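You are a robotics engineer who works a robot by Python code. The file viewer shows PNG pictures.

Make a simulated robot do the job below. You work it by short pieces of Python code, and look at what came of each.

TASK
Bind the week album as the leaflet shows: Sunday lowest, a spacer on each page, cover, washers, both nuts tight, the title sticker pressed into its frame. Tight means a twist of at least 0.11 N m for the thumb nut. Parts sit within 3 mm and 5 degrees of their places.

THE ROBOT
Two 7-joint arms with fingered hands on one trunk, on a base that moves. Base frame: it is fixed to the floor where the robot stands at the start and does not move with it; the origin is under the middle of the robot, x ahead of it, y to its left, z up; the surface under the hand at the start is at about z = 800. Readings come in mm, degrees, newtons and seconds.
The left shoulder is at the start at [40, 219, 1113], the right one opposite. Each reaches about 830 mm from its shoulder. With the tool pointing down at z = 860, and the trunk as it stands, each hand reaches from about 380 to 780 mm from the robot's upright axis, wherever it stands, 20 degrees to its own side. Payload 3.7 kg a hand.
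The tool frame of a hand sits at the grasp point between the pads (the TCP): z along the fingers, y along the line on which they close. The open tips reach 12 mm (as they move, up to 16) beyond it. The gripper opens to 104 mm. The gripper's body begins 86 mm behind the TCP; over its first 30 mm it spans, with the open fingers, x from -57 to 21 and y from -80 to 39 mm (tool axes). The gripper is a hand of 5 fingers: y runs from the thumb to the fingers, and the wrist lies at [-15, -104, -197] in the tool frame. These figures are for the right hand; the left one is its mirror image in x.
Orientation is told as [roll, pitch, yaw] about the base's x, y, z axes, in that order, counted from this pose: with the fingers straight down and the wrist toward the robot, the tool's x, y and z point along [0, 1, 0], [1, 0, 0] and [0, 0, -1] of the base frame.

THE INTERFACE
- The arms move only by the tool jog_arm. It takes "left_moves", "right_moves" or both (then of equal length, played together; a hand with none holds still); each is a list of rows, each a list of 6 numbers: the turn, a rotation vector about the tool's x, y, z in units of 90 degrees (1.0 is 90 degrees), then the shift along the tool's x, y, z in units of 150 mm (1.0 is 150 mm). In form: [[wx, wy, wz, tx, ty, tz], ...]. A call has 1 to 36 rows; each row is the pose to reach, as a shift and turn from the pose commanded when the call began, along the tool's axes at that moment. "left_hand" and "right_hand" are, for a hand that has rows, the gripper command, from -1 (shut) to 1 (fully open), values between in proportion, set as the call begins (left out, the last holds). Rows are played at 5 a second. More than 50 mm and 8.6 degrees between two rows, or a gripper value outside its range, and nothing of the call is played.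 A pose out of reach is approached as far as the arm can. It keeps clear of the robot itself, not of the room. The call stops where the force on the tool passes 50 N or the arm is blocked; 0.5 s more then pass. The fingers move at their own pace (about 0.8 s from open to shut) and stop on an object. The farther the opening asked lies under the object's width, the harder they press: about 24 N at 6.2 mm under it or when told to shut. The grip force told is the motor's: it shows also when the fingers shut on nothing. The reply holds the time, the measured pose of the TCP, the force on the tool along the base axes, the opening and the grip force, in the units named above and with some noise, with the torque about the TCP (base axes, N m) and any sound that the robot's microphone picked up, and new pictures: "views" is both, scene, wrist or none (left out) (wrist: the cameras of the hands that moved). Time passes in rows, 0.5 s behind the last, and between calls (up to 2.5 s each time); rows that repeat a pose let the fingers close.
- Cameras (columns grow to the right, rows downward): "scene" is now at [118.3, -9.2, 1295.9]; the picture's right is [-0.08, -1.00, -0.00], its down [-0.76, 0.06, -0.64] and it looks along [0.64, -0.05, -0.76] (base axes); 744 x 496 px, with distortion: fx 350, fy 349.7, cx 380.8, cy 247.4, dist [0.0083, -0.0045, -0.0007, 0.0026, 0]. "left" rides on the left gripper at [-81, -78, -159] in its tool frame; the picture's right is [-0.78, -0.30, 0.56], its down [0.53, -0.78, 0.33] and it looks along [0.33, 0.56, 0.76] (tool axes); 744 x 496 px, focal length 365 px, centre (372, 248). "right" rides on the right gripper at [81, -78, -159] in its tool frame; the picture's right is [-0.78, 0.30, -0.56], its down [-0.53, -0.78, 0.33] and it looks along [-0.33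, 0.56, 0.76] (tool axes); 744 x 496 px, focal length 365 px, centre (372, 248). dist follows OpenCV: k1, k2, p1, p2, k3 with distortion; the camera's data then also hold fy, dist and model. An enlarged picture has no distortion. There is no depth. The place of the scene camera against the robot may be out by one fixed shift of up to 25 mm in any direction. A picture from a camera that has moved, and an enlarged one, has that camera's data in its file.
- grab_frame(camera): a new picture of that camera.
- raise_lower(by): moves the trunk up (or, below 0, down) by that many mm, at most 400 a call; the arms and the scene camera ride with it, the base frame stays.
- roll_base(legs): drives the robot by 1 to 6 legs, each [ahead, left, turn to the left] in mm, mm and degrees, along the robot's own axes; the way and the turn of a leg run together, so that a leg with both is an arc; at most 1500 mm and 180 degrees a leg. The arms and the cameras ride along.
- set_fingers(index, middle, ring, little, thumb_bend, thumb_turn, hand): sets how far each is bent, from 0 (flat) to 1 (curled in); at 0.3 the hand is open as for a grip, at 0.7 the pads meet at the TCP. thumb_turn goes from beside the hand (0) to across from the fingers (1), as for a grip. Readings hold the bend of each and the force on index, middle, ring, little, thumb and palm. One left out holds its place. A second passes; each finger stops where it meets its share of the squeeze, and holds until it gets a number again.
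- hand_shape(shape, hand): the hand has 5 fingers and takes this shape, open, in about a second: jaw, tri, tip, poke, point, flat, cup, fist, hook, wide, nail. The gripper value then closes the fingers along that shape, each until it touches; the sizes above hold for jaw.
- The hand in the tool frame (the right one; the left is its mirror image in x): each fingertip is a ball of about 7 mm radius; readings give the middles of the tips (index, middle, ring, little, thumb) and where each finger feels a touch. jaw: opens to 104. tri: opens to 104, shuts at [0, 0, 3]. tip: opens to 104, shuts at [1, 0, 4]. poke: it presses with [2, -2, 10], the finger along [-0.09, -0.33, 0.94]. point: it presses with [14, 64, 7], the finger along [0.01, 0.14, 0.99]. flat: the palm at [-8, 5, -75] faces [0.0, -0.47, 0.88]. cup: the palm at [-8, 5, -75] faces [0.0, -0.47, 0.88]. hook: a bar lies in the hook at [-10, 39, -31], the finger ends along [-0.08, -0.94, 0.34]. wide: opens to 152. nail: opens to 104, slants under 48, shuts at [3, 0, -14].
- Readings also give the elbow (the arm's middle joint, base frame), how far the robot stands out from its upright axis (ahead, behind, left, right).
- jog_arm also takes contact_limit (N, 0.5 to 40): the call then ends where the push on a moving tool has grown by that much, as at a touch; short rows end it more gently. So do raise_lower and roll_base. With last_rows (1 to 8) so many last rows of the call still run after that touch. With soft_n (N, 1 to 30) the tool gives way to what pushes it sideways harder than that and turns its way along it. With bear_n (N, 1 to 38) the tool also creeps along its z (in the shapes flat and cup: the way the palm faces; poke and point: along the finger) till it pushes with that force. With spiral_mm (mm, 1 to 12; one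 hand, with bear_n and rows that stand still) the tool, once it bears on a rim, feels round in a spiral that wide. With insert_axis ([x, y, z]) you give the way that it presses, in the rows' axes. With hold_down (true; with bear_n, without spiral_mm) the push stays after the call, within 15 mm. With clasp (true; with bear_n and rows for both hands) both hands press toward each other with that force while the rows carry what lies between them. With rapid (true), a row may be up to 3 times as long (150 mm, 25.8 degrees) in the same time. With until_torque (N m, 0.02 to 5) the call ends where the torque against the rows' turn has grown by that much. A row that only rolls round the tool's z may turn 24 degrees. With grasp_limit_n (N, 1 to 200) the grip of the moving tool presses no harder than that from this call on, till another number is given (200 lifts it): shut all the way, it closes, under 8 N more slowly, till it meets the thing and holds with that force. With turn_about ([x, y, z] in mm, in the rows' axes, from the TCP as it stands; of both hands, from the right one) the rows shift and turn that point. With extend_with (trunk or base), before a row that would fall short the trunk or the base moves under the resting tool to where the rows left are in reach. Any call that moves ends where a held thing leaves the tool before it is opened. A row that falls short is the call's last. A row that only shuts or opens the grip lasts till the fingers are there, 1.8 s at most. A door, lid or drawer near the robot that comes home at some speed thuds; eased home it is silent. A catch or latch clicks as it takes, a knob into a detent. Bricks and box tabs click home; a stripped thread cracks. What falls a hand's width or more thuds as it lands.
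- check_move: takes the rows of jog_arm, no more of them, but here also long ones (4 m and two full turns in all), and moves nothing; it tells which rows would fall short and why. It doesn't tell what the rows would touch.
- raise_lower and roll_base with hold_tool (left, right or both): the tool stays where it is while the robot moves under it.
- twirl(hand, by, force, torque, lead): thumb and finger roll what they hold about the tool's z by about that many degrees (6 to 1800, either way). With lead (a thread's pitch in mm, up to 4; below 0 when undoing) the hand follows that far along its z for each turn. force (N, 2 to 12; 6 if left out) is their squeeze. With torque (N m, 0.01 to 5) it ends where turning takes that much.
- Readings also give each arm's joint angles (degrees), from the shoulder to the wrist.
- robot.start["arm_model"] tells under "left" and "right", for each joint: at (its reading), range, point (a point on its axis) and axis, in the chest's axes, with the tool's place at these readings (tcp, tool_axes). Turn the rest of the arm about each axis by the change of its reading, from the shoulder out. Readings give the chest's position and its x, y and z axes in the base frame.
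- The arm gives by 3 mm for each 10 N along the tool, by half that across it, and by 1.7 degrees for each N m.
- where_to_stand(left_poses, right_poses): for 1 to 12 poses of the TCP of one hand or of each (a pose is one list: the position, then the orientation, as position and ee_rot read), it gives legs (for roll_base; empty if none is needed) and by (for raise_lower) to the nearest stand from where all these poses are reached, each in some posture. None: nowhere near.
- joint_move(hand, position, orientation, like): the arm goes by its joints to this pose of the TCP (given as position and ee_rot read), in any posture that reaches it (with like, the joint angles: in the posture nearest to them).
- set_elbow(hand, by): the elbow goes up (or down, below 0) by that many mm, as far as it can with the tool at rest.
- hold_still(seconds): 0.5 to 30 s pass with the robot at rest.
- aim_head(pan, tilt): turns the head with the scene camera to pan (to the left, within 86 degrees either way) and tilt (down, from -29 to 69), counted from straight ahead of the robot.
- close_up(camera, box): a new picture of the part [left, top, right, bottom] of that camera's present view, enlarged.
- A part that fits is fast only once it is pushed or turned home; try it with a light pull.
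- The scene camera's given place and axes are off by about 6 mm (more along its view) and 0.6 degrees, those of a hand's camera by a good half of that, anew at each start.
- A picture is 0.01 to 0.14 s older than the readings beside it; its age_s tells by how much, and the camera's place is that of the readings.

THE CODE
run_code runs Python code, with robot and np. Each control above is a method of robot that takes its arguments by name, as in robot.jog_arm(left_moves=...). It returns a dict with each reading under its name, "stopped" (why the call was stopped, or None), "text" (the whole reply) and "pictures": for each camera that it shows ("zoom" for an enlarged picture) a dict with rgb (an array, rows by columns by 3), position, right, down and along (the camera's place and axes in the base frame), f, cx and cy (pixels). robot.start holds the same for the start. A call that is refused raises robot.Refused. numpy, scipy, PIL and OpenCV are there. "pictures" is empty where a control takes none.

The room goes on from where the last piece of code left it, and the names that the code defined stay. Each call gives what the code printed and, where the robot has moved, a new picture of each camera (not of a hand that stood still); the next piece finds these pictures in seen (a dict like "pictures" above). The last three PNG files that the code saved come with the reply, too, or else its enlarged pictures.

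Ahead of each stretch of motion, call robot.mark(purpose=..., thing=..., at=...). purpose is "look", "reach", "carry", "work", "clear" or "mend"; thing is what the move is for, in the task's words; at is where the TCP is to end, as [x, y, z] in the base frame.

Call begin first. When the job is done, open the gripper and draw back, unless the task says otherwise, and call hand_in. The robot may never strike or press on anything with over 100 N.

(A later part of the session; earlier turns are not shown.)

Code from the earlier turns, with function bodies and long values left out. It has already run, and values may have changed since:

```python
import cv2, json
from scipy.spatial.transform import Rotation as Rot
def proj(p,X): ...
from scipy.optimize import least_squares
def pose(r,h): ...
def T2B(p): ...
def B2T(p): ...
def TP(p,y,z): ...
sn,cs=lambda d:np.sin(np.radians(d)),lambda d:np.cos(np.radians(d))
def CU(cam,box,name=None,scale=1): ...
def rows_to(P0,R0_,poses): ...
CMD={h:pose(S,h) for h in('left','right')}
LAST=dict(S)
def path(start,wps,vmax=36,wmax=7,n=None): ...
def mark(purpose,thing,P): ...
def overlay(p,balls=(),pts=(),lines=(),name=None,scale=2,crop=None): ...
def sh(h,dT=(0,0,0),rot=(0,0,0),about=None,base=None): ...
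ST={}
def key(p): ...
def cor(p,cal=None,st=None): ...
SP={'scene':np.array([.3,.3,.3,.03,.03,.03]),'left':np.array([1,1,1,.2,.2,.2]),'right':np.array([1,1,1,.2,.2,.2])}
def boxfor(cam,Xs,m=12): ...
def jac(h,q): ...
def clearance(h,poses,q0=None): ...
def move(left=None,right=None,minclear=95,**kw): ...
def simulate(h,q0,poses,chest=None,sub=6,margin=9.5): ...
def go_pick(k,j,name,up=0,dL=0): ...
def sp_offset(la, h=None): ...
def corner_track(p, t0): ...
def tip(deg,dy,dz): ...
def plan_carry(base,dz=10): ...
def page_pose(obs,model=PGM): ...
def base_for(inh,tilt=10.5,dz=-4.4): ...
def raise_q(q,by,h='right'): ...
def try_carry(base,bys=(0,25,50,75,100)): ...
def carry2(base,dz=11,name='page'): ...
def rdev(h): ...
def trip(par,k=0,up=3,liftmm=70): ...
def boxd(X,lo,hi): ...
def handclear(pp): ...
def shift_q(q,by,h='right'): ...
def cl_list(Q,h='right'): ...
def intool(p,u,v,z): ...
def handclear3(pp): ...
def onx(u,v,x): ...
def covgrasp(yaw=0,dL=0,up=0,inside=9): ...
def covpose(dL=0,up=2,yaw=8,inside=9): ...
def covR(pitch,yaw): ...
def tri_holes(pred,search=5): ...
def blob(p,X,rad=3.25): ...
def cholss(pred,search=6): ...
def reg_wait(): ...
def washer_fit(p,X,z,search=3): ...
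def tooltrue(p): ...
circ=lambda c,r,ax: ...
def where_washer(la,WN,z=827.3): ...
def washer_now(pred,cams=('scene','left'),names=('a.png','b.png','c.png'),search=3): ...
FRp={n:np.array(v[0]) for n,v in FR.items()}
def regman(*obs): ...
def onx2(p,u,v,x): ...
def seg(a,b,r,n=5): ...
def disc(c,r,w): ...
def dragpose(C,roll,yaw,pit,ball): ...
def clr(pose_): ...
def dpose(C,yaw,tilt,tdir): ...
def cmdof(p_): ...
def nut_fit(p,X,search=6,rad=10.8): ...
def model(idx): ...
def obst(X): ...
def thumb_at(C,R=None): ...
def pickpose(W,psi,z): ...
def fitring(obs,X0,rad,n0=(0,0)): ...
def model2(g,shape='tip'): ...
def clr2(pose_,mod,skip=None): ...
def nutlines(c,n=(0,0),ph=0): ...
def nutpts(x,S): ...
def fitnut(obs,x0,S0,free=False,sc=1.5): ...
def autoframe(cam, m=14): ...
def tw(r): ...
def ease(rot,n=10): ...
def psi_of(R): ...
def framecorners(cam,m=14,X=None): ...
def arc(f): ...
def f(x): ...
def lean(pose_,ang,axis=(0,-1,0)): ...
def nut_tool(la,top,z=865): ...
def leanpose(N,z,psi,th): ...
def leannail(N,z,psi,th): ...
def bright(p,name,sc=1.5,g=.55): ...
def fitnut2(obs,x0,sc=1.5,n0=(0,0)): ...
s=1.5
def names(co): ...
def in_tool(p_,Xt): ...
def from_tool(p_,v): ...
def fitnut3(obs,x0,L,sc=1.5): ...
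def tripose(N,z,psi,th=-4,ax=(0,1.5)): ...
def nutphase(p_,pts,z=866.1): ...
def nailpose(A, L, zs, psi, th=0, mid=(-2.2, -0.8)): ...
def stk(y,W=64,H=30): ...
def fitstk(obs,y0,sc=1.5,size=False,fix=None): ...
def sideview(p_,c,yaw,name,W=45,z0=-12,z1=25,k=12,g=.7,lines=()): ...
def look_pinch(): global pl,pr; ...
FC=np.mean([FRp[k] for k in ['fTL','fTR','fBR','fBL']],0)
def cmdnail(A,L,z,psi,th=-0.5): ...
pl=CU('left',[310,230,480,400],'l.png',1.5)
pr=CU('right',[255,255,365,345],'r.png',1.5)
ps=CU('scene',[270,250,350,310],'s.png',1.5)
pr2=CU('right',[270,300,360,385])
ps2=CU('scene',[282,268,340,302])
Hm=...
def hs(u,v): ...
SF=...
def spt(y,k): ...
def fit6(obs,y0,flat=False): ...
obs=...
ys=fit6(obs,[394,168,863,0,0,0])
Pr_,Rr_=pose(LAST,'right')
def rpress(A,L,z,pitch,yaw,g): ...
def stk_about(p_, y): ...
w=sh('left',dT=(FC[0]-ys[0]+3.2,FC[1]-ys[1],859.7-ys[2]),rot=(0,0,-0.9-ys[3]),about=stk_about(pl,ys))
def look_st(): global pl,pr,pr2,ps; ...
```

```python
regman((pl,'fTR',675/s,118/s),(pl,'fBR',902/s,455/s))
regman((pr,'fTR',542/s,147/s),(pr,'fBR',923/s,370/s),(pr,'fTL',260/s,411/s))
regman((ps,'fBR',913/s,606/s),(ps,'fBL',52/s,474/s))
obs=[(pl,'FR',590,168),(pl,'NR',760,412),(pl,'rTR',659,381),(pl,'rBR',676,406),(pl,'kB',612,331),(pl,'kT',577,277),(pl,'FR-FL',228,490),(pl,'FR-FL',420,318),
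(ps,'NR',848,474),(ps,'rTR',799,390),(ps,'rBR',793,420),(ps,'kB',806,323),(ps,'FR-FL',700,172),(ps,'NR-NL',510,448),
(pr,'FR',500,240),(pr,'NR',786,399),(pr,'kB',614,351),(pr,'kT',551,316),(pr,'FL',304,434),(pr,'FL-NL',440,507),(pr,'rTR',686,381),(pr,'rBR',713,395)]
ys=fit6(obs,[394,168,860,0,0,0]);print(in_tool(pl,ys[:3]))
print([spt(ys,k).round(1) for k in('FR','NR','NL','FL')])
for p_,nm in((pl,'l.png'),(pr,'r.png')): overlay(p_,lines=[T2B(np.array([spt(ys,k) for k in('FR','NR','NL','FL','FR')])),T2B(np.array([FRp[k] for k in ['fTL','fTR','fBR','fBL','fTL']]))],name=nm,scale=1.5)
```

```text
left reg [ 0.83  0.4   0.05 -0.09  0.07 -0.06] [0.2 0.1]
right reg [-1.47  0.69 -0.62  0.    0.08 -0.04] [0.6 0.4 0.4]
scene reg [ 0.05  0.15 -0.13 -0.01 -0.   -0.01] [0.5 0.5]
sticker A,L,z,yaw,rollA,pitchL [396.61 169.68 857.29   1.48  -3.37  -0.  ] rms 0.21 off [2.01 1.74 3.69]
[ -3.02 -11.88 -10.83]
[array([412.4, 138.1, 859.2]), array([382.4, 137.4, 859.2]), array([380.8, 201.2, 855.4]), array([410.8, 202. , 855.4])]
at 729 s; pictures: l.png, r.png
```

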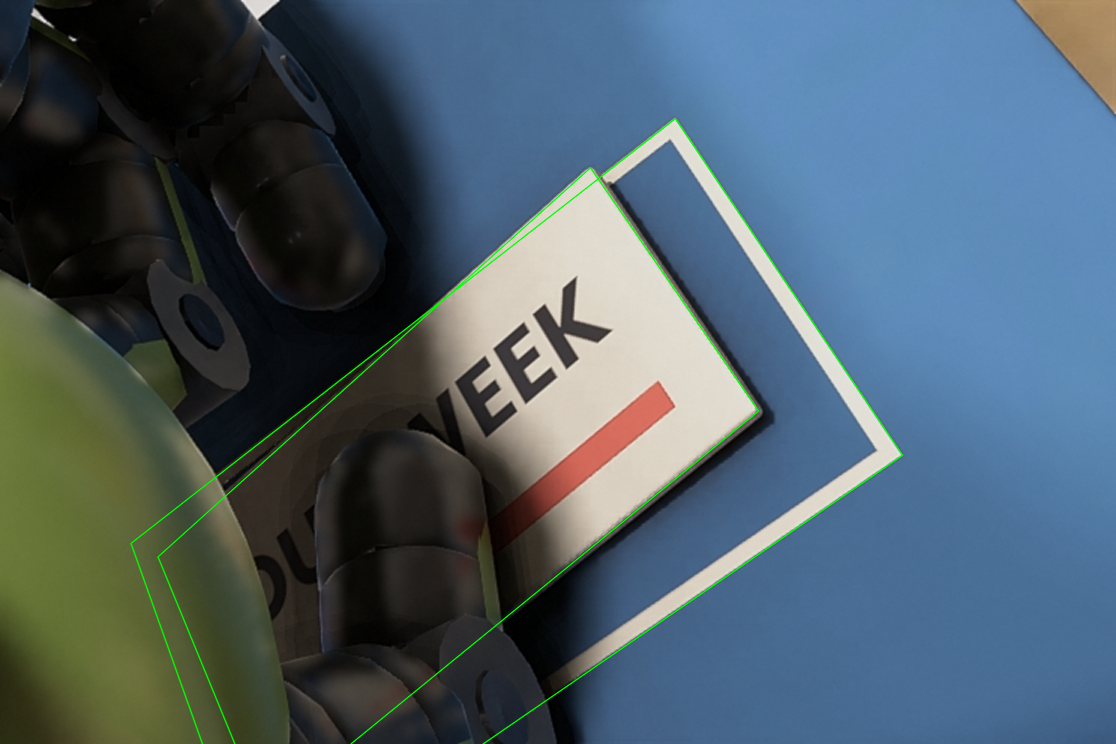

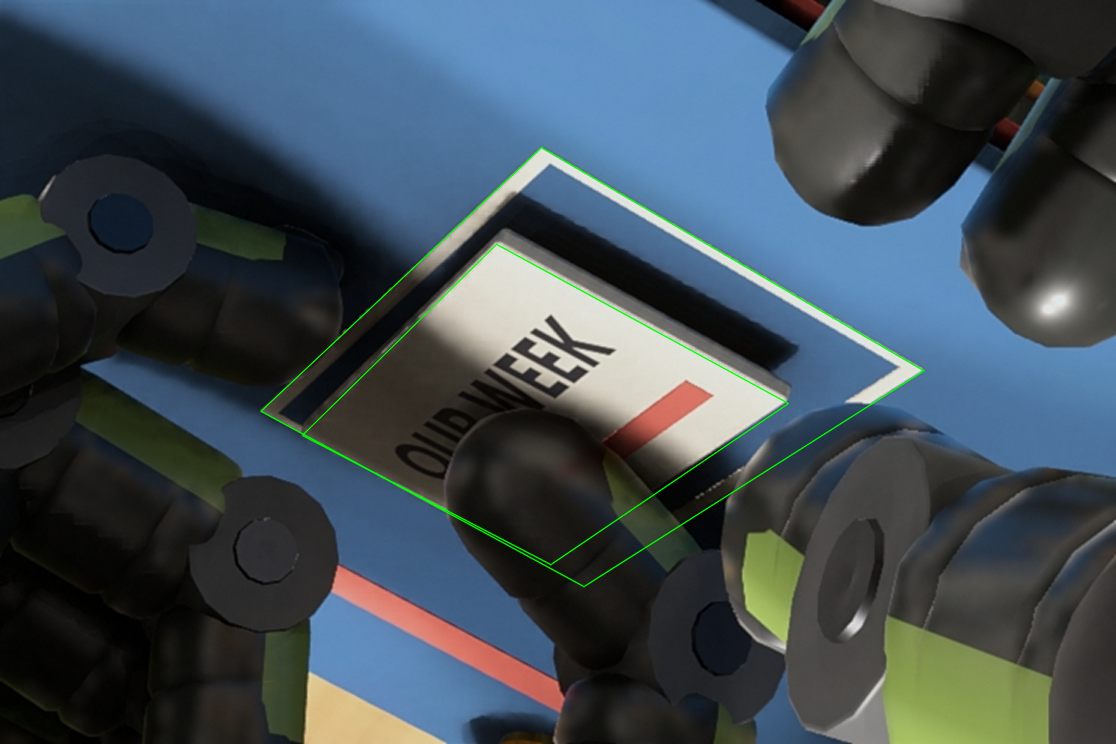

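```python
wl=sh('left',dT=(FC[0]-ys[0],FC[1]-ys[1],0.3),rot=(0,0,-0.9-ys[3]),about=stk_about(pl,ys))
offr=T2B([3.7,-0.6,0.5])
def rcmd(*a): w_=rpress(*a);return (w_[0]-offr,w_[1])
wr1=rcmd(FC[0]+1,95,873,18,5,20);wr=rcmd(FC[0],118,868,28,10,20)
print(B2T(CMD['right'][0]),B2T(wr1[0]),B2T(wr[0]))
move(left=[wl],right=[wr1,wr],vmax=14,wmax=5,check=True)
mark('reach','title sticker',wr[0])
r=move(left=[wl],right=[wr1,wr],vmax=14,wmax=5,rg=20)
pl=CU('left',[330,230,500,380],'l.png',1.5)
pr=CU('right',boxfor('right',[T2B(FRp[k]) for k in ['fTL','fTR','fBR','fBL']],14));bright(pr,'r.png',g=.75)
ps=CU('scene',[270,200,420,320]);bright(ps,'s.png',g=.7)
```

```text
[392.44  68.02 882.47] [392.01  96.62 896.82] [390.41 122.52 891.39]
8 every row is in reach
left fingertips at the last pose, as now bent (base frame): [[449.0, 57.0, 862.0], [437.0, 76.0, 896.0], [440.0, 92.0, 903.0], [442.0, 103.0, 910.0], [421.0, 71.0, 863.0]]
right fingertips at the last pose, as now bent (base frame): [[422.0, 23.0, 880.0], [404.0, 24.0, 881.0], [385.0, -17.0, 925.0], [374.0, -22.0, 930.0], [414.0, 35.0, 904.0]]
t 731.2 stopped None chest [2.0, 0.3, 1111.5]
left T [407.41 168.38 848.3 ] err [ 2.1   2.4  -0.41] [-0.23 -0.16 -0.36] F [0.51 0.43 0.1 ] M [ 0.    0.02 -0.01] gap 15.7 gf 0.0 [0.1, 0.0, 0.0, 0.0, 7.9, 0.0]
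   q [79.8, 40.9, -92.4, 123.5, 44.3, -69.0, 67.0] elb [ 185.  468. 1066.] tips [[-2.7, 14.8, -13.6], [9.4, -3.8, -46.9], [25.1, -7.0, -54.8], [36.4, -8.8, -62.0], [-1.7, -15.2, -14.2]]
right T [395.48 123.17 894.3 ] err [5.07 0.64 2.91] [-0.43  0.17 -0.46] F [ 0.29 -0.34  0.8 ] M [ 0.01  0.   -0.04] gap 21.1 gf 0.1 [0.0, 0.0, 0.0, 0.0, 0.0, 0.0]
   q [61.7, 29.3, -62.4, 113.1, -103.8, 86.3, -10.7] elb [ 376. -280.  985.] tips [[8.9, 17.0, 4.1], [-8.3, 16.8, 3.5], [-24.7, -6.3, -54.9], [-35.7, -7.8, -61.8], [-0.1, -17.9, 3.2]]
  >> left_touch: [-, -, -, -, [-3.5, -15.5, -8.9]]
at 731 s; pictures: scene, right, left, l.png, r.png, s.png
```

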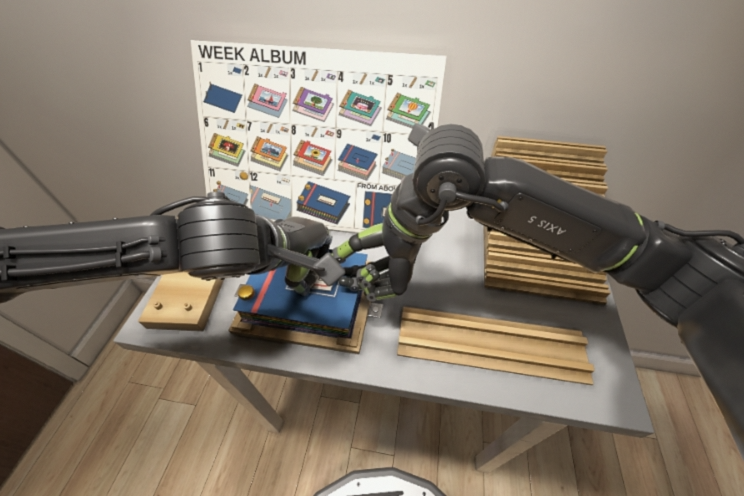

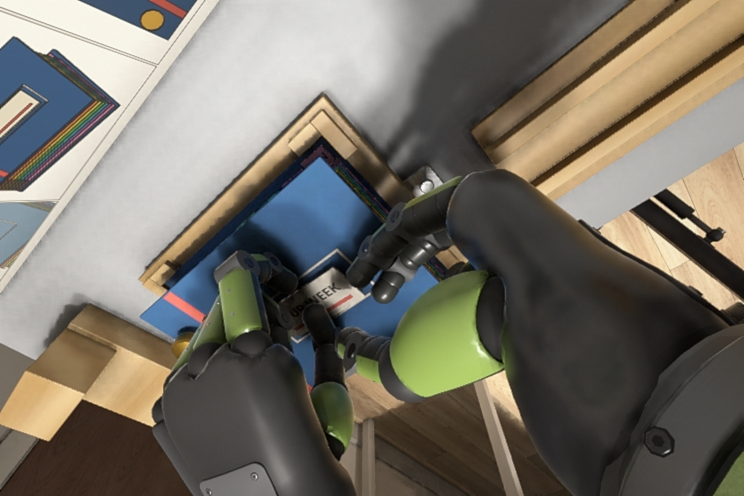

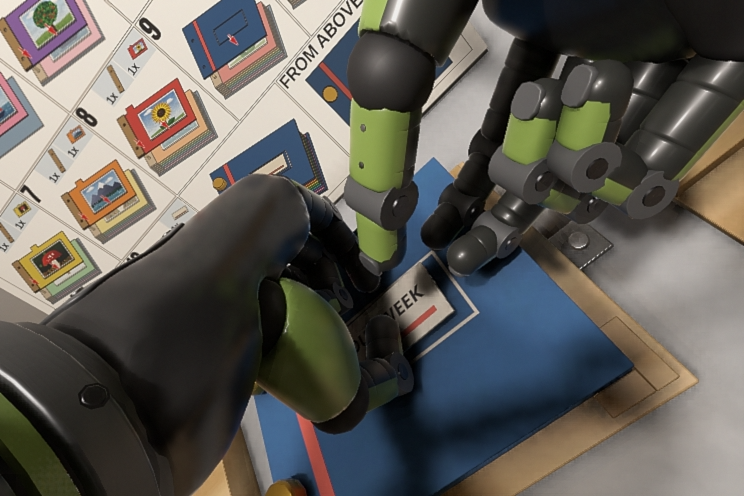

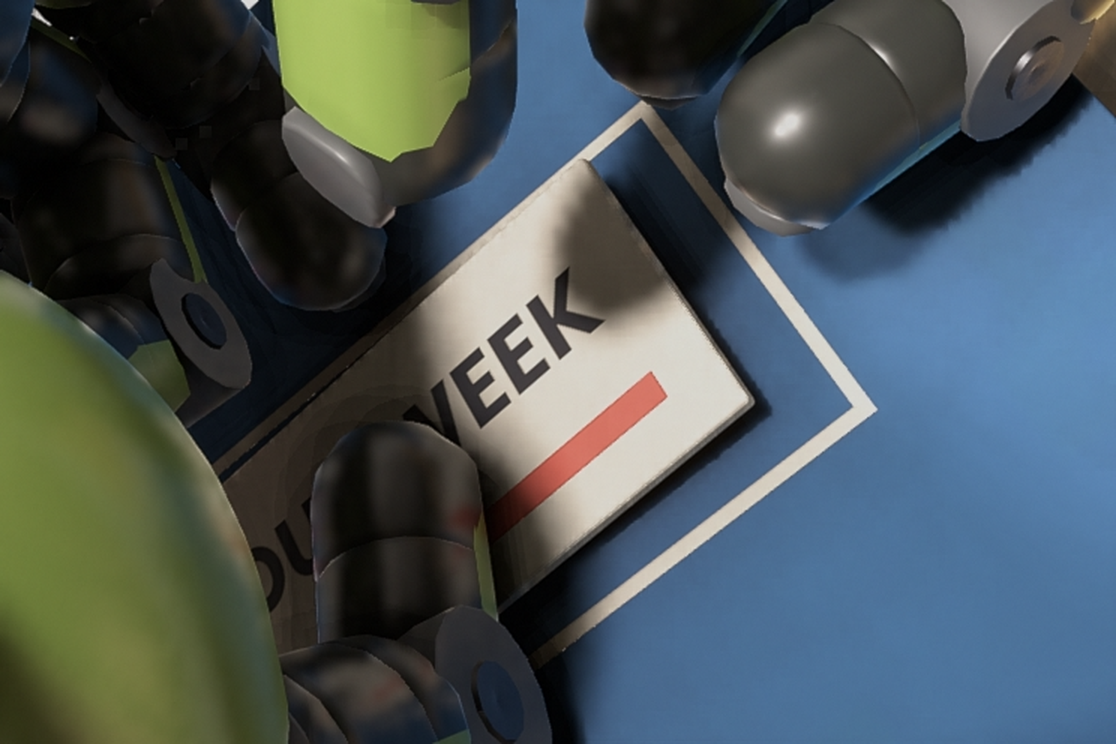

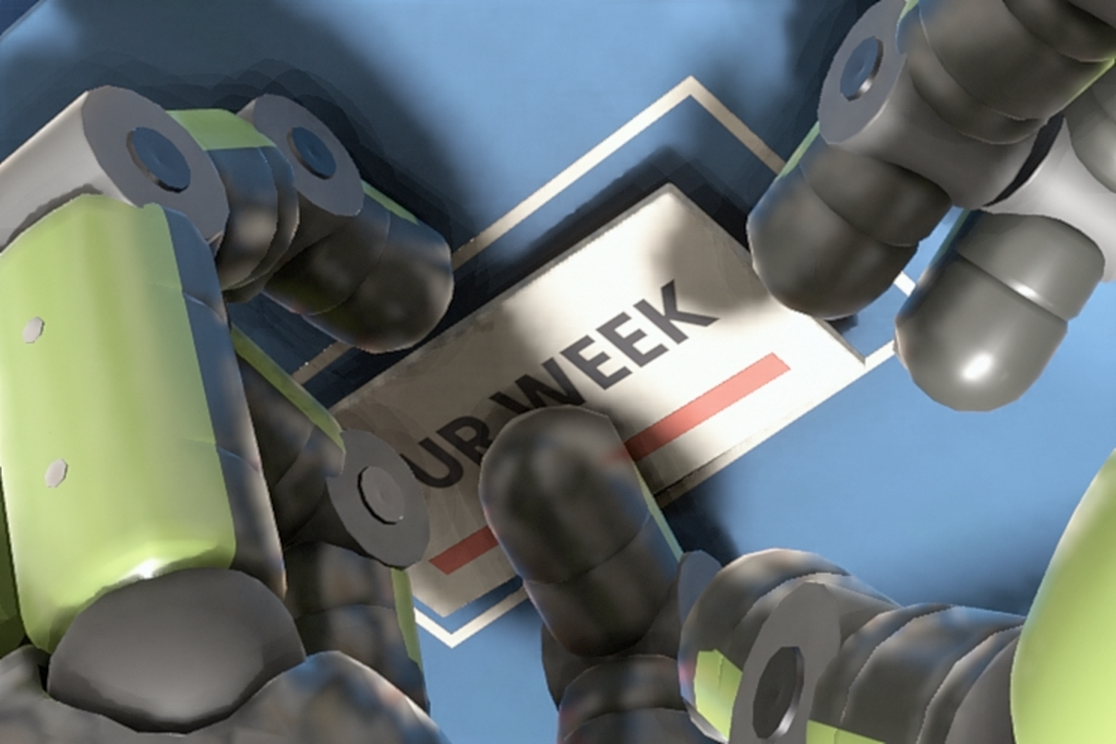

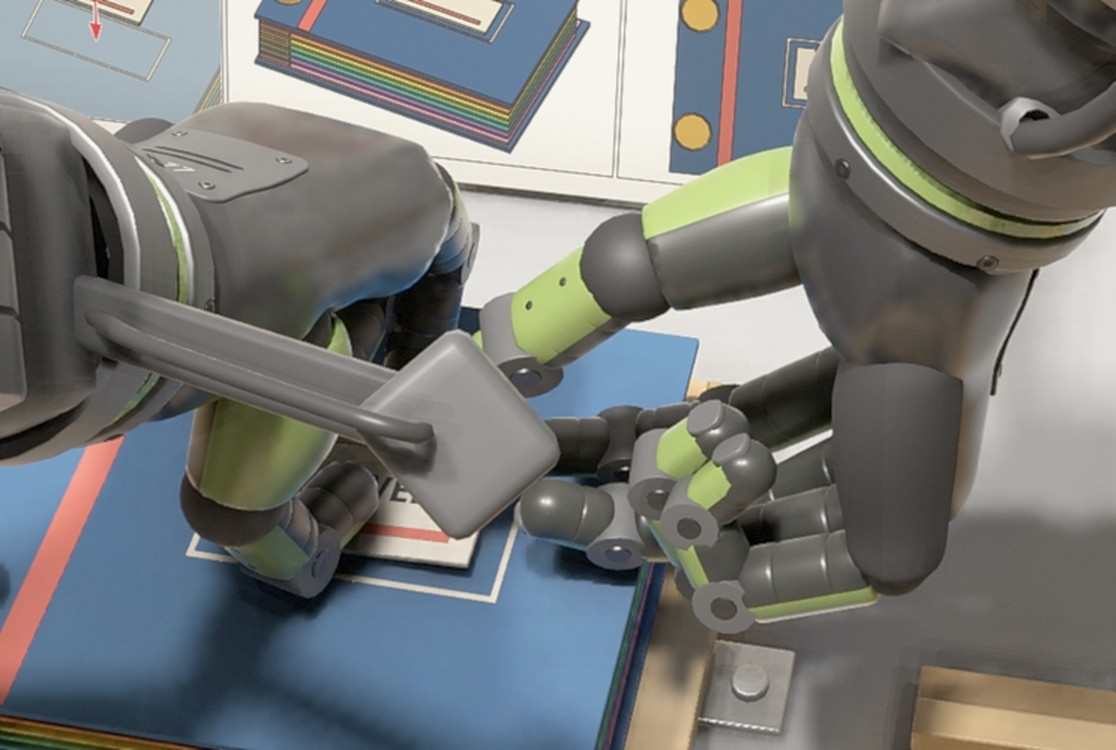

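```python
regman((pl,'fTR',642/s,100/s),(pl,'fBR',877/s,410/s))
regman((pr,'fTR',691/s,75/s),(pr,'fBL',452/s,648/s))
obs=[(pl,'FR',583,158),(pl,'NR',752,402),(pl,'rTR',652,371),(pl,'rBR',668,397),(pl,'kB',604,321),(pl,'kT',570,267),(pl,'FR-FL',225,486),(pl,'FR-FL',410,315),
(pr,'FR',671,189),(pr,'NR',865,367),(pr,'kB',718,320),(pr,'kT',673,279),(pr,'NL',445,618),(pr,'rTR',772,352),(pr,'rBR',791,369),(pr,'rTL',429,560),(pr,'rBL',446,576)]
ys=fit6(obs,[394,168,860,0,0,0]);print(in_tool(pl,ys[:3]))
print([spt(ys,k).round(1) for k in('FR','NR','NL','FL')])
rt=[from_tool(pr,LAST['right_fingertips'][i]) for i in(0,1,4)];print(B2T(np.array(rt)))
overlay(pl,balls=[(t_,7) for t_ in rt],lines=[T2B(np.array([spt(ys,k) for k in('FR','NR','NL','FL','FR')])),T2B(np.array([FRp[k] for k in ['fTL','fTR','fBR','fBL','fTL']]))],name='l.png',scale=1.5)
overlay(pr,balls=[(t_,7) for t_ in rt],lines=[T2B(np.array([spt(ys,k) for k in('FR','NR','NL','FL','FR')])),T2B(np.array([FRp[k] for k in ['fTL','fTR','fBR','fBL','fTL']]))],name='r.png',scale=1.5)
cur=B2T((rt[0]+rt[1])/2);d=np.array([FC[0]+0.4,FC[1]-26,853.6+1.5+7.3])-cur;print(d)
print(robot.check_move(right_moves=rows_to(*CMD['right'],[sh('right',dT=(d[0],d[1],-4)),sh('right',dT=d),sh('right',dT=d-[0,0,5])]))['text'])
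```

```text
left reg [-1.18  0.87 -0.4   0.04 -0.03  0.24] [0.5 0.5]
right reg [-0.91  0.9   0.23 -0.11 -0.03 -0.15] [0.2 0.2]
sticker A,L,z,yaw,rollA,pitchL [394.67 168.92 858.67  -1.39  -4.29  -0.6 ] rms 0.2 off [0.07 0.97 5.07]
[ -2.88 -10.95 -11.05]
[array([408.9, 136.7, 861.2]), array([378.9, 137.4, 860.9]), array([380.5, 201.2, 856.1]), array([410.5, 200.5, 856.4])]
[[404.12 122.22 878.27]
 [387.24 118.93 878.82]
 [392.78 136.32 909.45]]
[ -0.68  21.37 -16.14]
every row is in reach
right fingertips at the last pose, as now bent (base frame): [[426.0, 42.0, 855.0], [408.0, 43.0, 855.0], [390.0, 4.0, 904.0], [378.0, -1.0, 908.0], [419.0, 58.0, 886.0]]
at 731 s; pictures: scene, l.png, r.png
```

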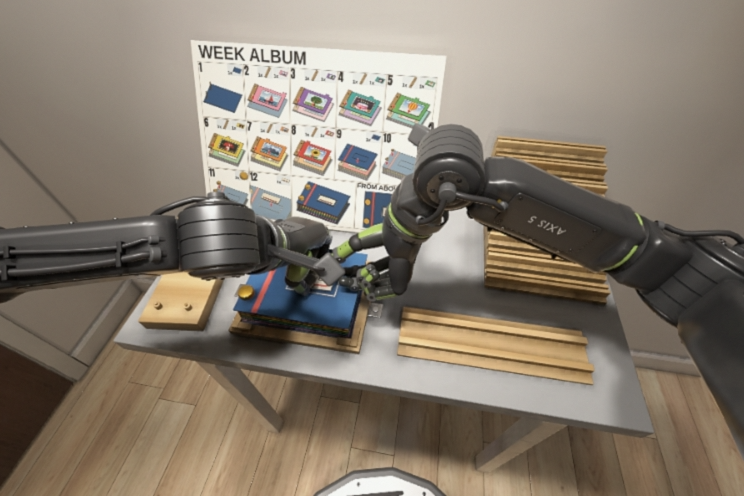

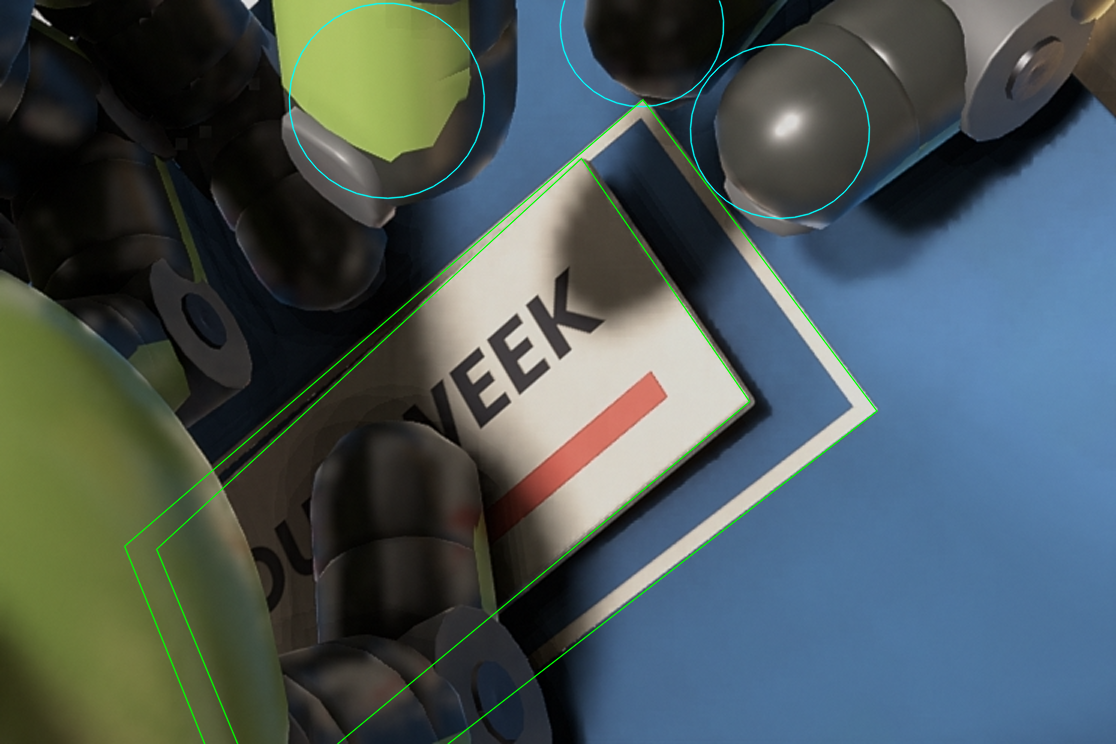

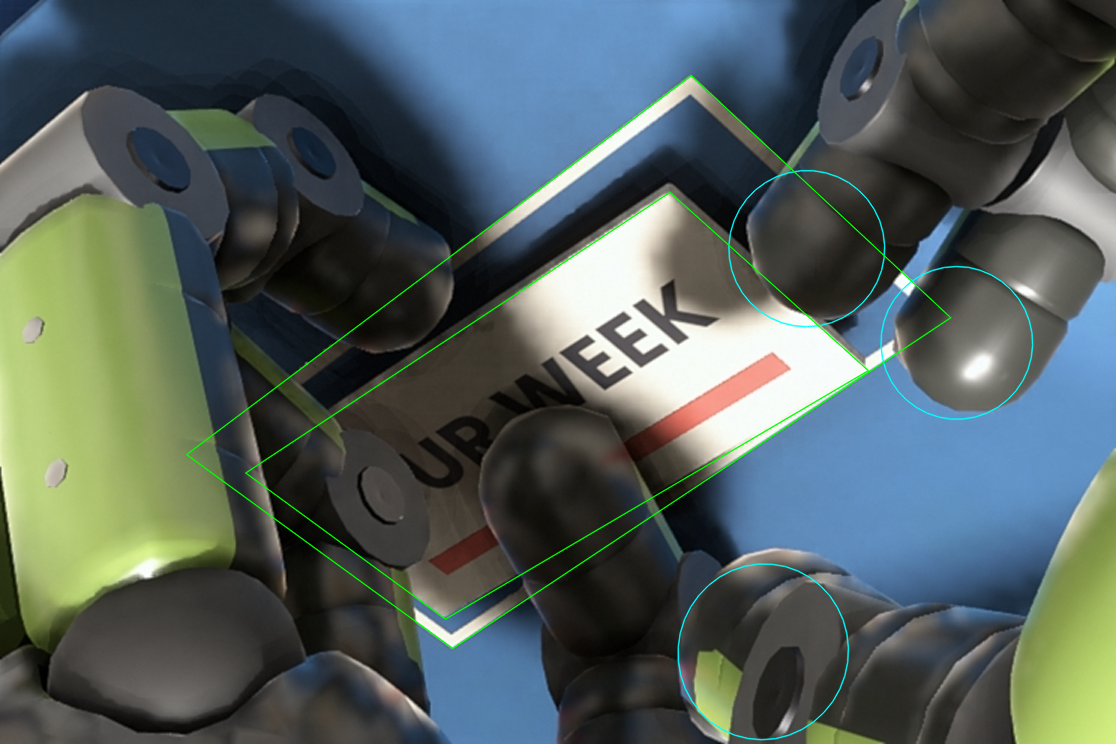

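```python
wl=sh('left',dT=(0,-1.3,-1.5),rot=(0,0,0.4),about=stk_about(pl,ys))
d=np.array([FC[0]+0.3,FC[1]-23.8,853.6+1.5+7.3])-cur;print(d)
R_rows=[sh('right',dT=(d[0]*u,d[1]*u,z_)) for u,z_ in((.12,-.5),(.32,-1.6),(.53,-3),(.73,-4.6),(.9,-6.5),(1,-9),(1,-11.5),(1,-13.5),(1,-15),(1,-16.2),(1,-17.2),(1,-18.2))]
Pa,Ra=CMD['left'];L_rows=[(Pa+(wl[0]-Pa)*min(1,(i+1)/3),wl[1]) for i in range(len(R_rows))]
mark('work','title sticker',R_rows[-1][0])
r=move(left=L_rows,right=R_rows,raw=True,contact_limit=2.5)
pl=CU('left',[330,230,500,380],'l.png',1.5)
pr=CU('right',boxfor('right',[T2B(FRp[k]) for k in ['fTL','fTR','fBR','fBL']],14));bright(pr,'r.png',g=.65)
ps=CU('scene',[270,200,420,320]);bright(ps,'s.png',g=.7)
```

```text
[ -0.78  23.57 -16.14]
t 733.1 stopped stopped in row 7 (right hand): the force on the tool changed by as much as was asked; the commanded pose now lies on the row's line, as far along as the tool got chest [2.2, 0.4, 1111.5]
left T [407.55 167.39 845.5 ] err [0. 0. 0.] [0. 0. 0.] F [ 0.12  0.34 -0.7 ] M [0.03 0.03 0.  ] gap 15.8 gf 0.1 [0.1, 0.1, 0.1, 0.0, 0.1, 0.0]
   q [79.6, 40.4, -92.4, 123.4, 44.0, -69.5, 67.6] elb [ 188.  465. 1065.] tips [[-2.7, 14.8, -13.6], [9.4, -3.8, -46.9], [25.1, -7.0, -54.8], [36.4, -8.8, -62.0], [-1.7, -15.2, -14.2]]
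right T [395.95 144.9  885.4 ] err [0. 0. 0.] [0. 0. 0.] F [-1.09 -0.16  0.  ] M [ 0.01 -0.04  0.01] gap 20.8 gf 0.1 [0.0, 0.3, 0.0, 0.1, 0.0, 0.0]
   q [61.9, 25.4, -64.1, 109.9, -105.9, 85.5, -10.1] elb [ 378. -257.  980.] tips [[8.9, 17.0, 4.1], [-8.3, 16.8, 3.5], [-24.7, -6.3, -54.9], [-35.7, -7.8, -61.8], [-0.1, -17.9, 3.2]]
STOP: stopped in row 7 (right hand): the force on the tool changed by as much as was asked; the commanded pose now lies on the row's line, as far along as the tool got
at 733 s; pictures: scene, right, l.png, r.png, s.png
```

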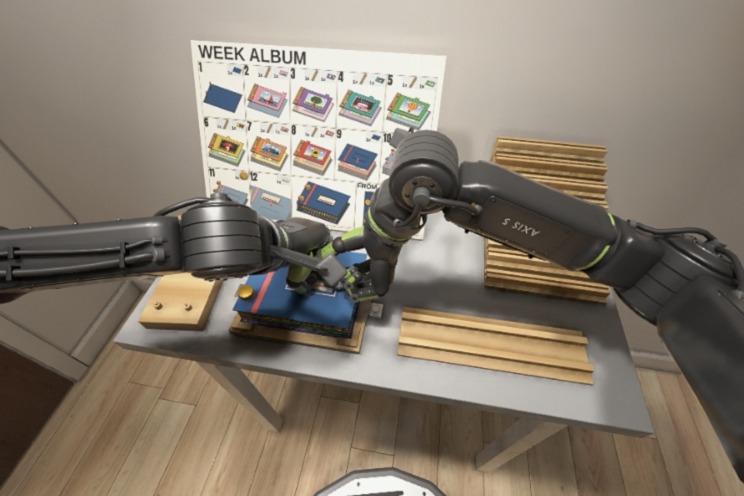

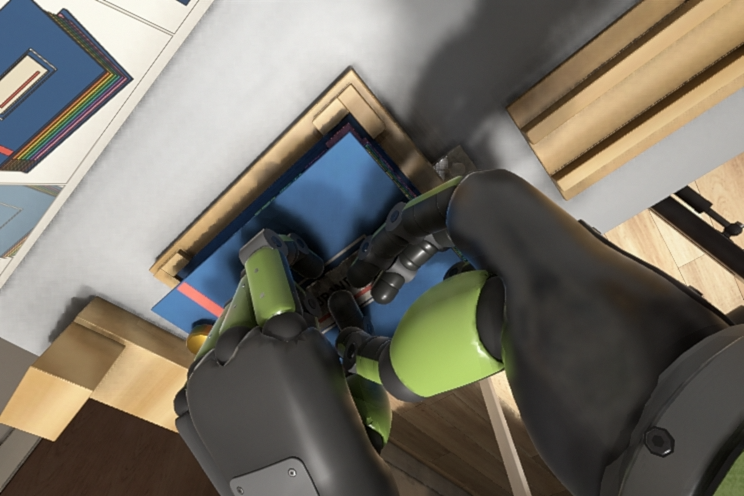

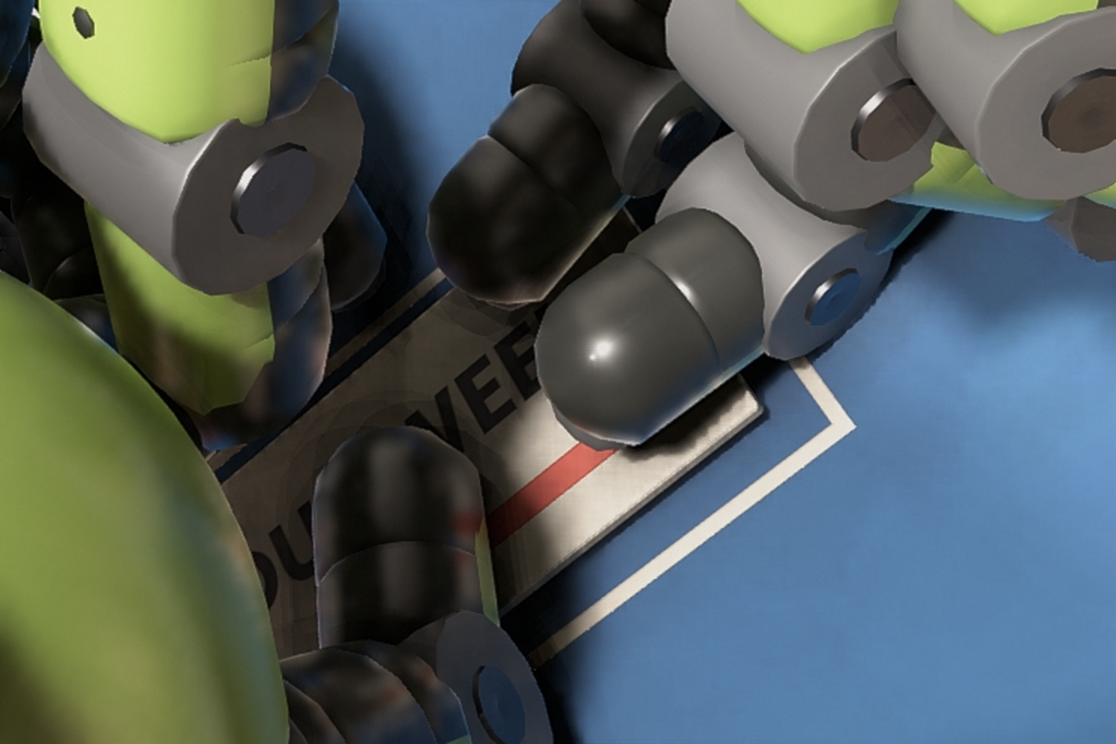

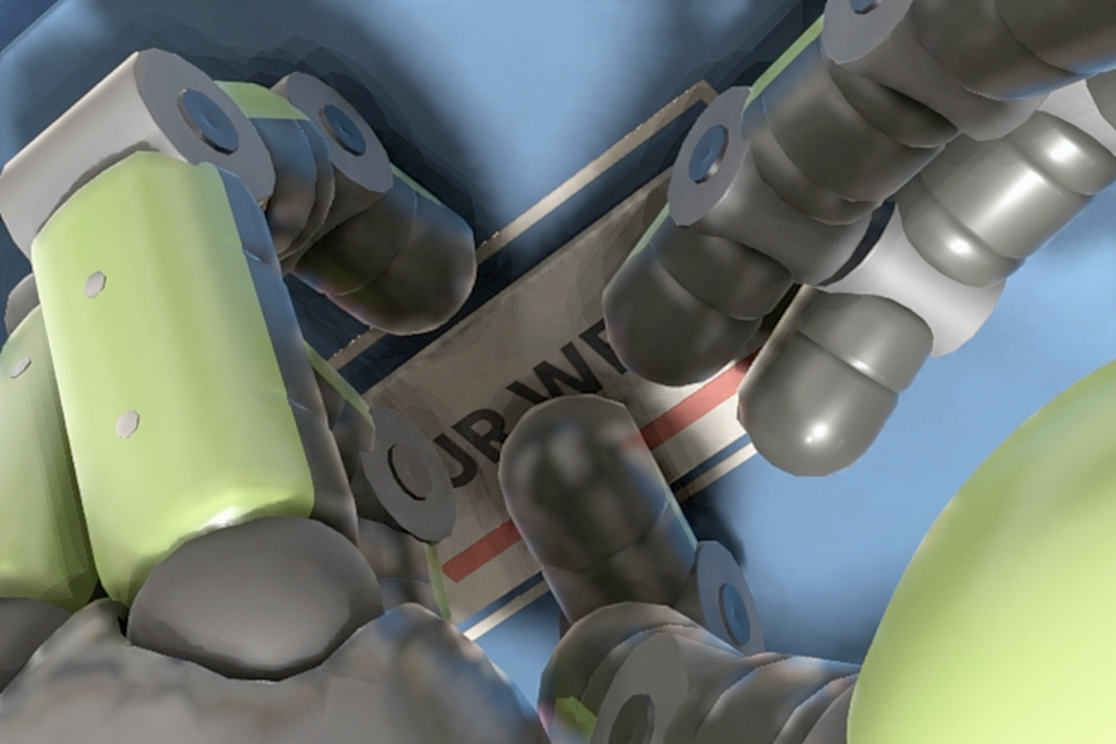

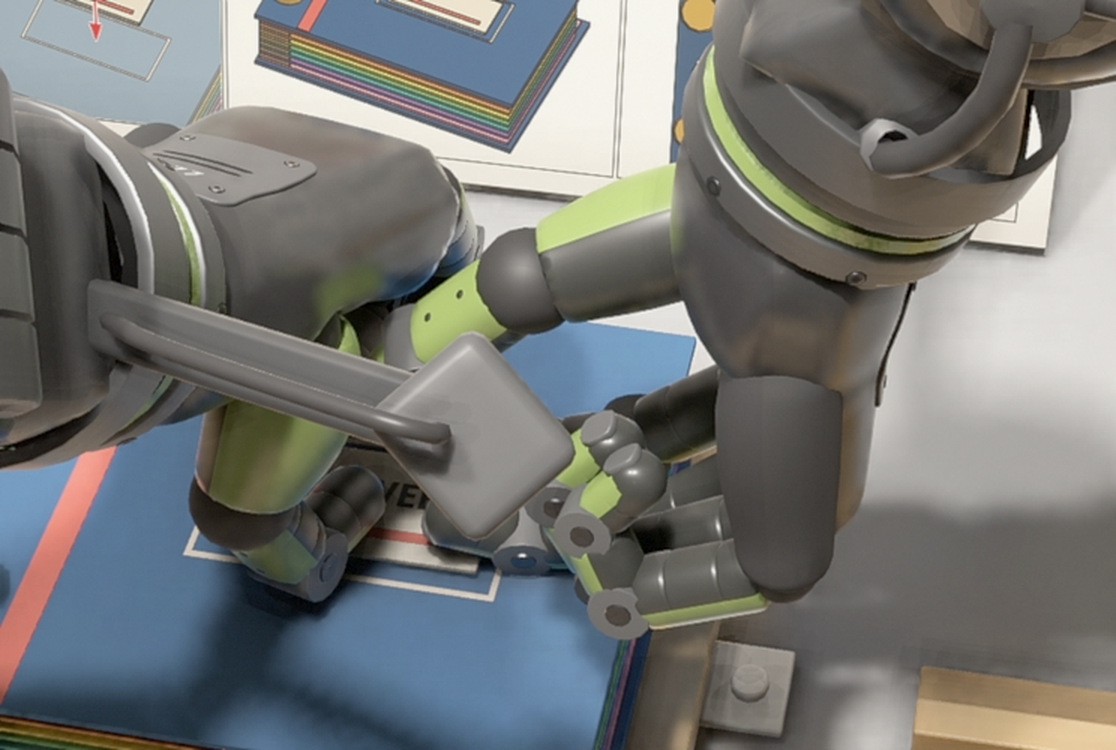

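```python
print([l for l in r['text'].split('\n') if not any(l.startswith(k) for k in('left_joint','right_joint','chest','robot x','stands'))])
pl2=CU('left',[400,275,490,365]);bright(pl2,'l2.png',g=.6)
pl3=CU('left',[335,265,425,345]);bright(pl3,'l3.png',g=.4)
ps2=CU('scene',[282,268,346,304]);bright(ps2,'s.png',g=.55)
```

```text
['clock: 733.1', 'left_position: [435.6, 66.1, 845.5]', 'left_ee_rot: [-0.3, -0.5, -23.2]', 'left_force: [0.2, 0.3, -0.7]', 'left_moment: [0.04, 0.02, 0.0]', 'left_finger_gap: 15.8', 'left_gripper_force: 0.1', 'left_shape: nail', 'left_bend: [0.73, 0.93, 0.95, 0.96, 0.5, 1.0]', 'left_finger forces: [0.1, 0.1, 0.1, 0.0, 0.1, 0.0]', 'left_fingertips: [[-2.7, 14.8, -13.6], [9.4, -3.8, -46.9], [25.1, -7.0, -54.8], [36.4, -8.8, -62.0], [-1.7, -15.2, -14.2]]', 'left_elbow: [293.0, 407.7, 1065.0]', 'right_position: [419.0, 47.0, 885.4]', 'right_ee_rot: [-0.6, 61.5, -94.6]', 'right_force: [-1.1, 0.1, 0.0]', 'right_moment: [0.0, -0.04, 0.01]', 'right_finger_gap: 20.8', 'right_gripper_force: 0.1', 'right_shape: tri', 'right_bend: [0.62, 0.62, 0.95, 0.96, 0.62, 1.0]', 'right_finger forces: [0.0, 0.3, 0.0, 0.1, 0.0, 0.0]', 'right_fingertips: [[8.9, 17.0, 4.1], [-8.3, 16.8, 3.5], [-24.7, -6.3, -54.9], [-35.7, -7.8, -61.8], [-0.1, -17.9, 3.2]]', 'right_elbow: [306.4, -339.7, 979.5]', "left joints allow a turn about the tool's z of: [220.0, -60.0]", "right joints allow a turn about the tool's z of: [360.0, -80.0]", 'trunk travel left (down, up): [-349.0, 122.0]', 'head pan, tilt: [-4.4, 49.8]', 'stops so far: 1', "stopped in row 7 (right hand): the force on the tool changed by as much as was asked; the commanded pose now lies on the row's line, as far along as the tool got"]
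at 733 s; pictures: l2.png, l3.png, s.png
```

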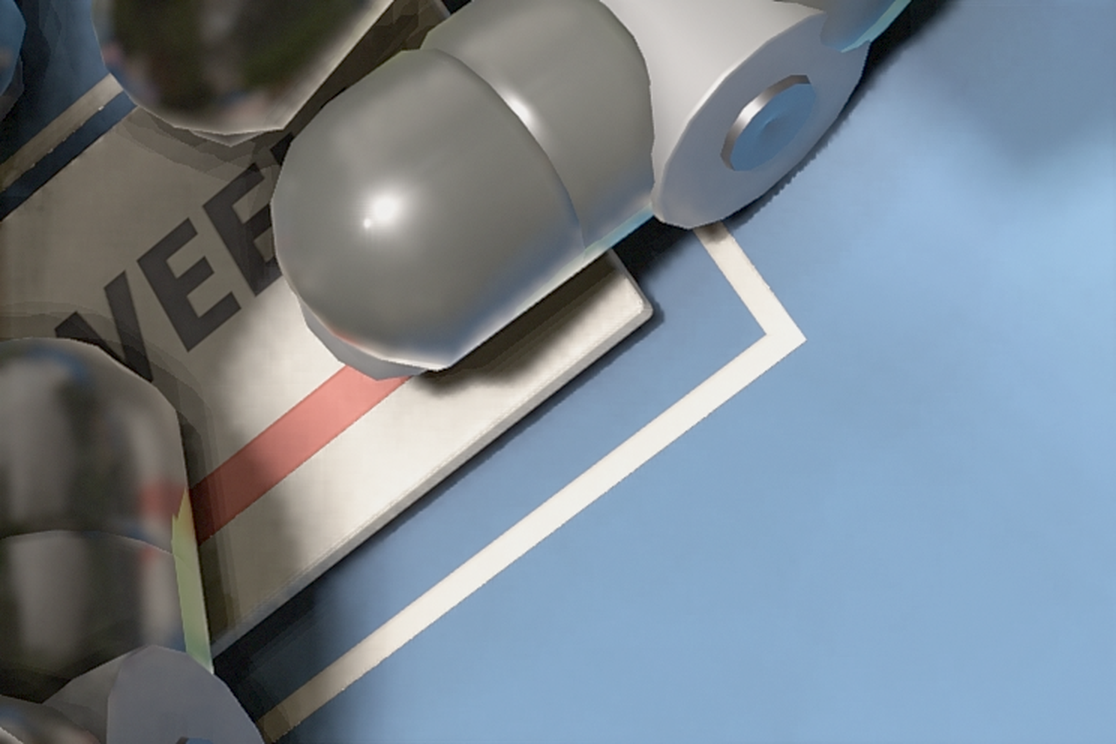

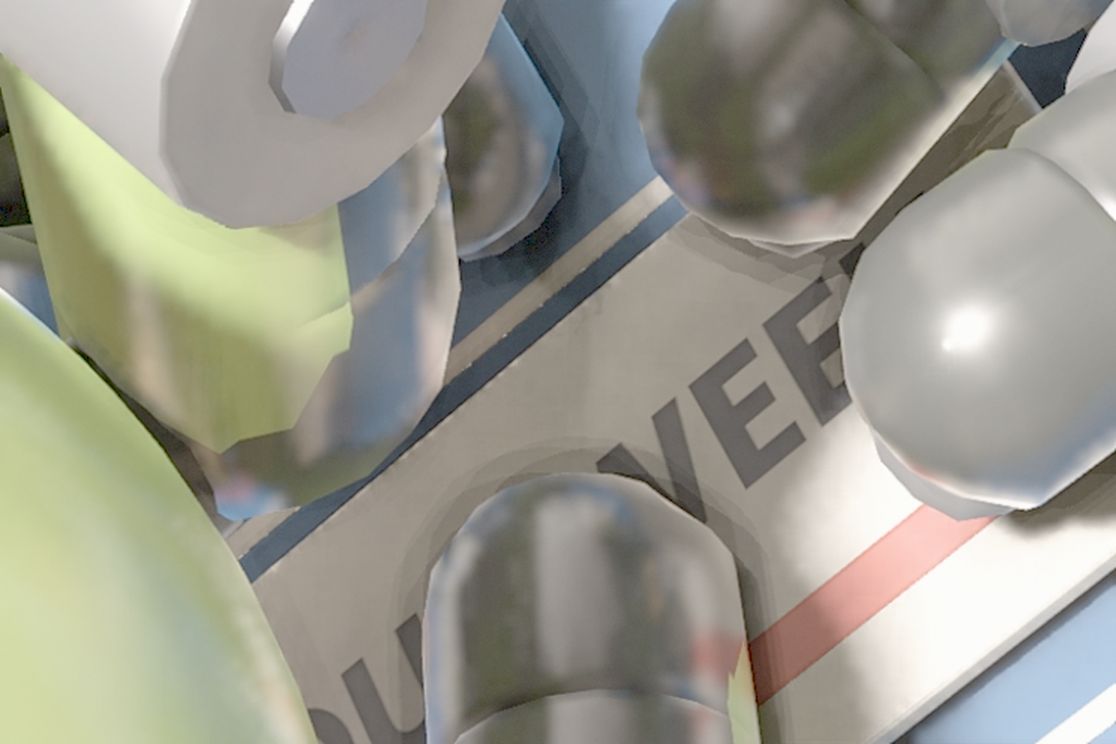

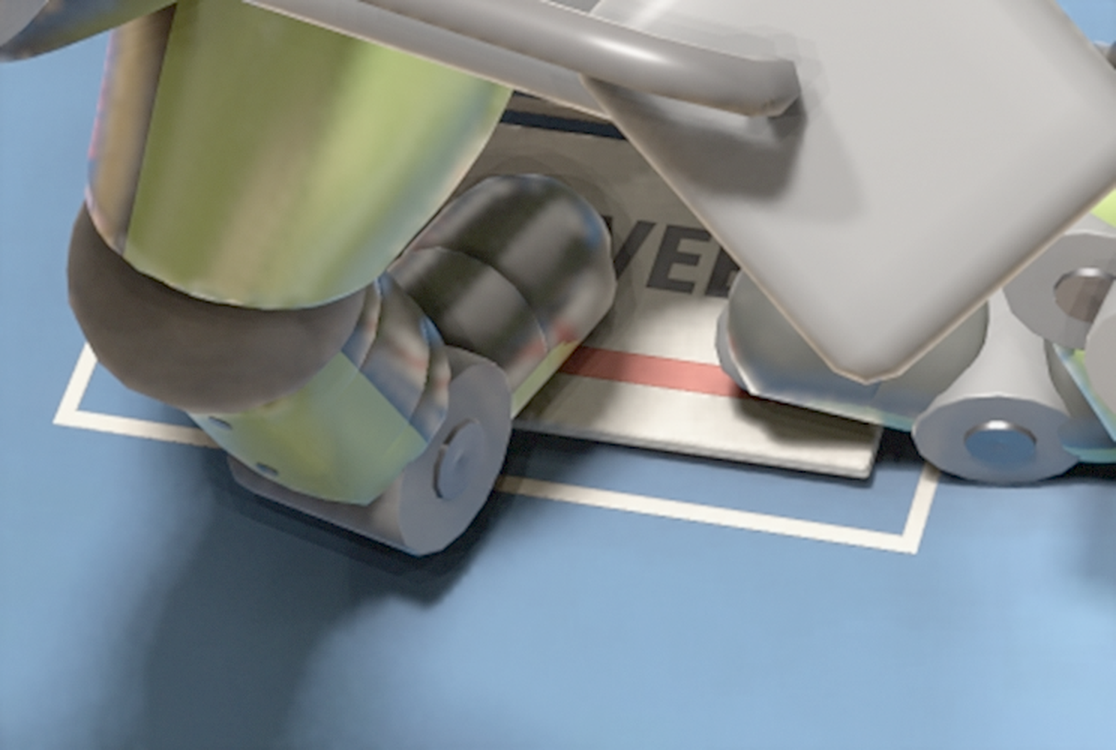

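```python
def regl(*obs):
    # like regman, with points on frame edges too ('fTL-fTR')
    k=key(obs[0][0]);cam=obs[0][0]['cam']
    def f(x_):
        o=[]
        for p_,n_,u,v in obs:
            q=cor(p_,st={k:x_});uv=np.array([u,v])/1.5
            if '-' in n_:
                a_,b_=[proj(q,T2B(FRp[j])) for j in n_.split('-')];t=(b_-a_)/np.linalg.norm(b_-a_);o.append((t[0]*(uv-a_)[1]-t[1]*(uv-a_)[0])/.6)
            else: o+=list((proj(q,T2B(FRp[n_]))-uv)/.6)
        return np.r_[o,x_/SP[cam]]
    b=least_squares(f,np.zeros(6));ST[k]=b.x;print(cam,b.x.round(2),(b.fun[:-6]*.6).round(1))
regl((pl2,'fBR',805,340),(pl2,'fBR-fBL',345,692),(pl2,'fBR-fTR',724,225),(pl3,'fTL-fTR',657,176),(pl3,'fTL-fTR',455,345))
regl((pr,'fTR',703,79),(pr,'fTL-fTR',480,245),(pr,'fTL-fTR',330,357),(pr,'fBR-fBL',755,455),(pr,'fBR-fBL',472,640))
regl((ps2,'fBR',918,553),(ps2,'fBL',53,423))
Hm2=None
SF['eB']=hs(484,436);SF['eB2']=hs(487,434)
obs=[(pl2,'NR',648,309),(pl2,'NR-NL',220,645),(pl2,'NR-FR',610,252),(pl3,'FR-FL',255,582),(pl3,'FR-FL',686,216),(pl2,'rTR-rTL',190,487),(pl2,'rTR-rTL',345,367),(pl2,'rBR-rBL',200,543),(pl2,'rBR-rBL',408,380),
(pr,'rTL',441,566),(pr,'rBL',456,583),(pr,'rTR-rTL',750,357),(pr,'rBR-rBL',738,394),(pr,'FR-FL',665,176),(pr,'FR-FL',375,395),(pr,'NR-NL',460,624),(pr,'NR-NL',740,432),
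(ps2,'NR',866,467),(ps2,'NR-NL',520,424),(ps2,'FR-FL',505,125),(ps2,'rTR-rTL',720,368),(ps2,'rBR-rBL',738,396)]
ys=fit6(obs,[394,168,857,0,0,0]);print(in_tool(pl,ys[:3]),B2T(from_tool(pl,[0,0,0])),B2T(from_tool(pl,[-1.7,-15.2,-14.2])))
print([spt(ys,k).round(1) for k in('FR','NR','NL','FL')])
rt=[from_tool(pr,LAST['right_fingertips'][i]) for i in(0,1,4)];print(B2T(np.array(rt)))
for p_,nm in((pl,'l.png'),(pr,'r.png')): overlay(p_,balls=[(t_,7) for t_ in rt],lines=[T2B(np.array([spt(ys,k) for k in('FR','NR','NL','FL','FR')])),T2B(np.array([FRp[k] for k in ['fTL','fTR','fBR','fBL','fTL']]))],name=nm,scale=1.5)
```

```text
left [ 0.73  0.57  0.77 -0.02  0.12  0.14] [ 0.8  0.1 -0.7  0.6  0.5 -0.6]
right [-0.44  0.18 -0.34 -0.09 -0.05 -0.08] [-0.  -0.  -0.   0.1 -0.1  0.2]
scene [ 0.16  0.36  0.04 -0.03  0.02  0.01] [-0.3  0.7  0.3 -0.5]
sticker A,L,z,yaw,rollA,pitchL [394.5  167.06 856.85  -0.45  -0.74   0.79] rms 0.26 off [-0.1  -0.88  3.25]
[ -2.99 -11.5  -11.28] [406.36 168.01 845.6 ] [391.06 168.97 859.75]
[array([409.3, 134.9, 857.1]), array([379.3, 135.2, 857.5]), array([379.7, 199.2, 856.6]), array([409.7, 198.9, 856.2])]
[[403.68 144.59 869.37]
 [386.79 141.3  869.92]
 [392.33 158.72 900.54]]
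at 733 s; pictures: l.png, r.png
```

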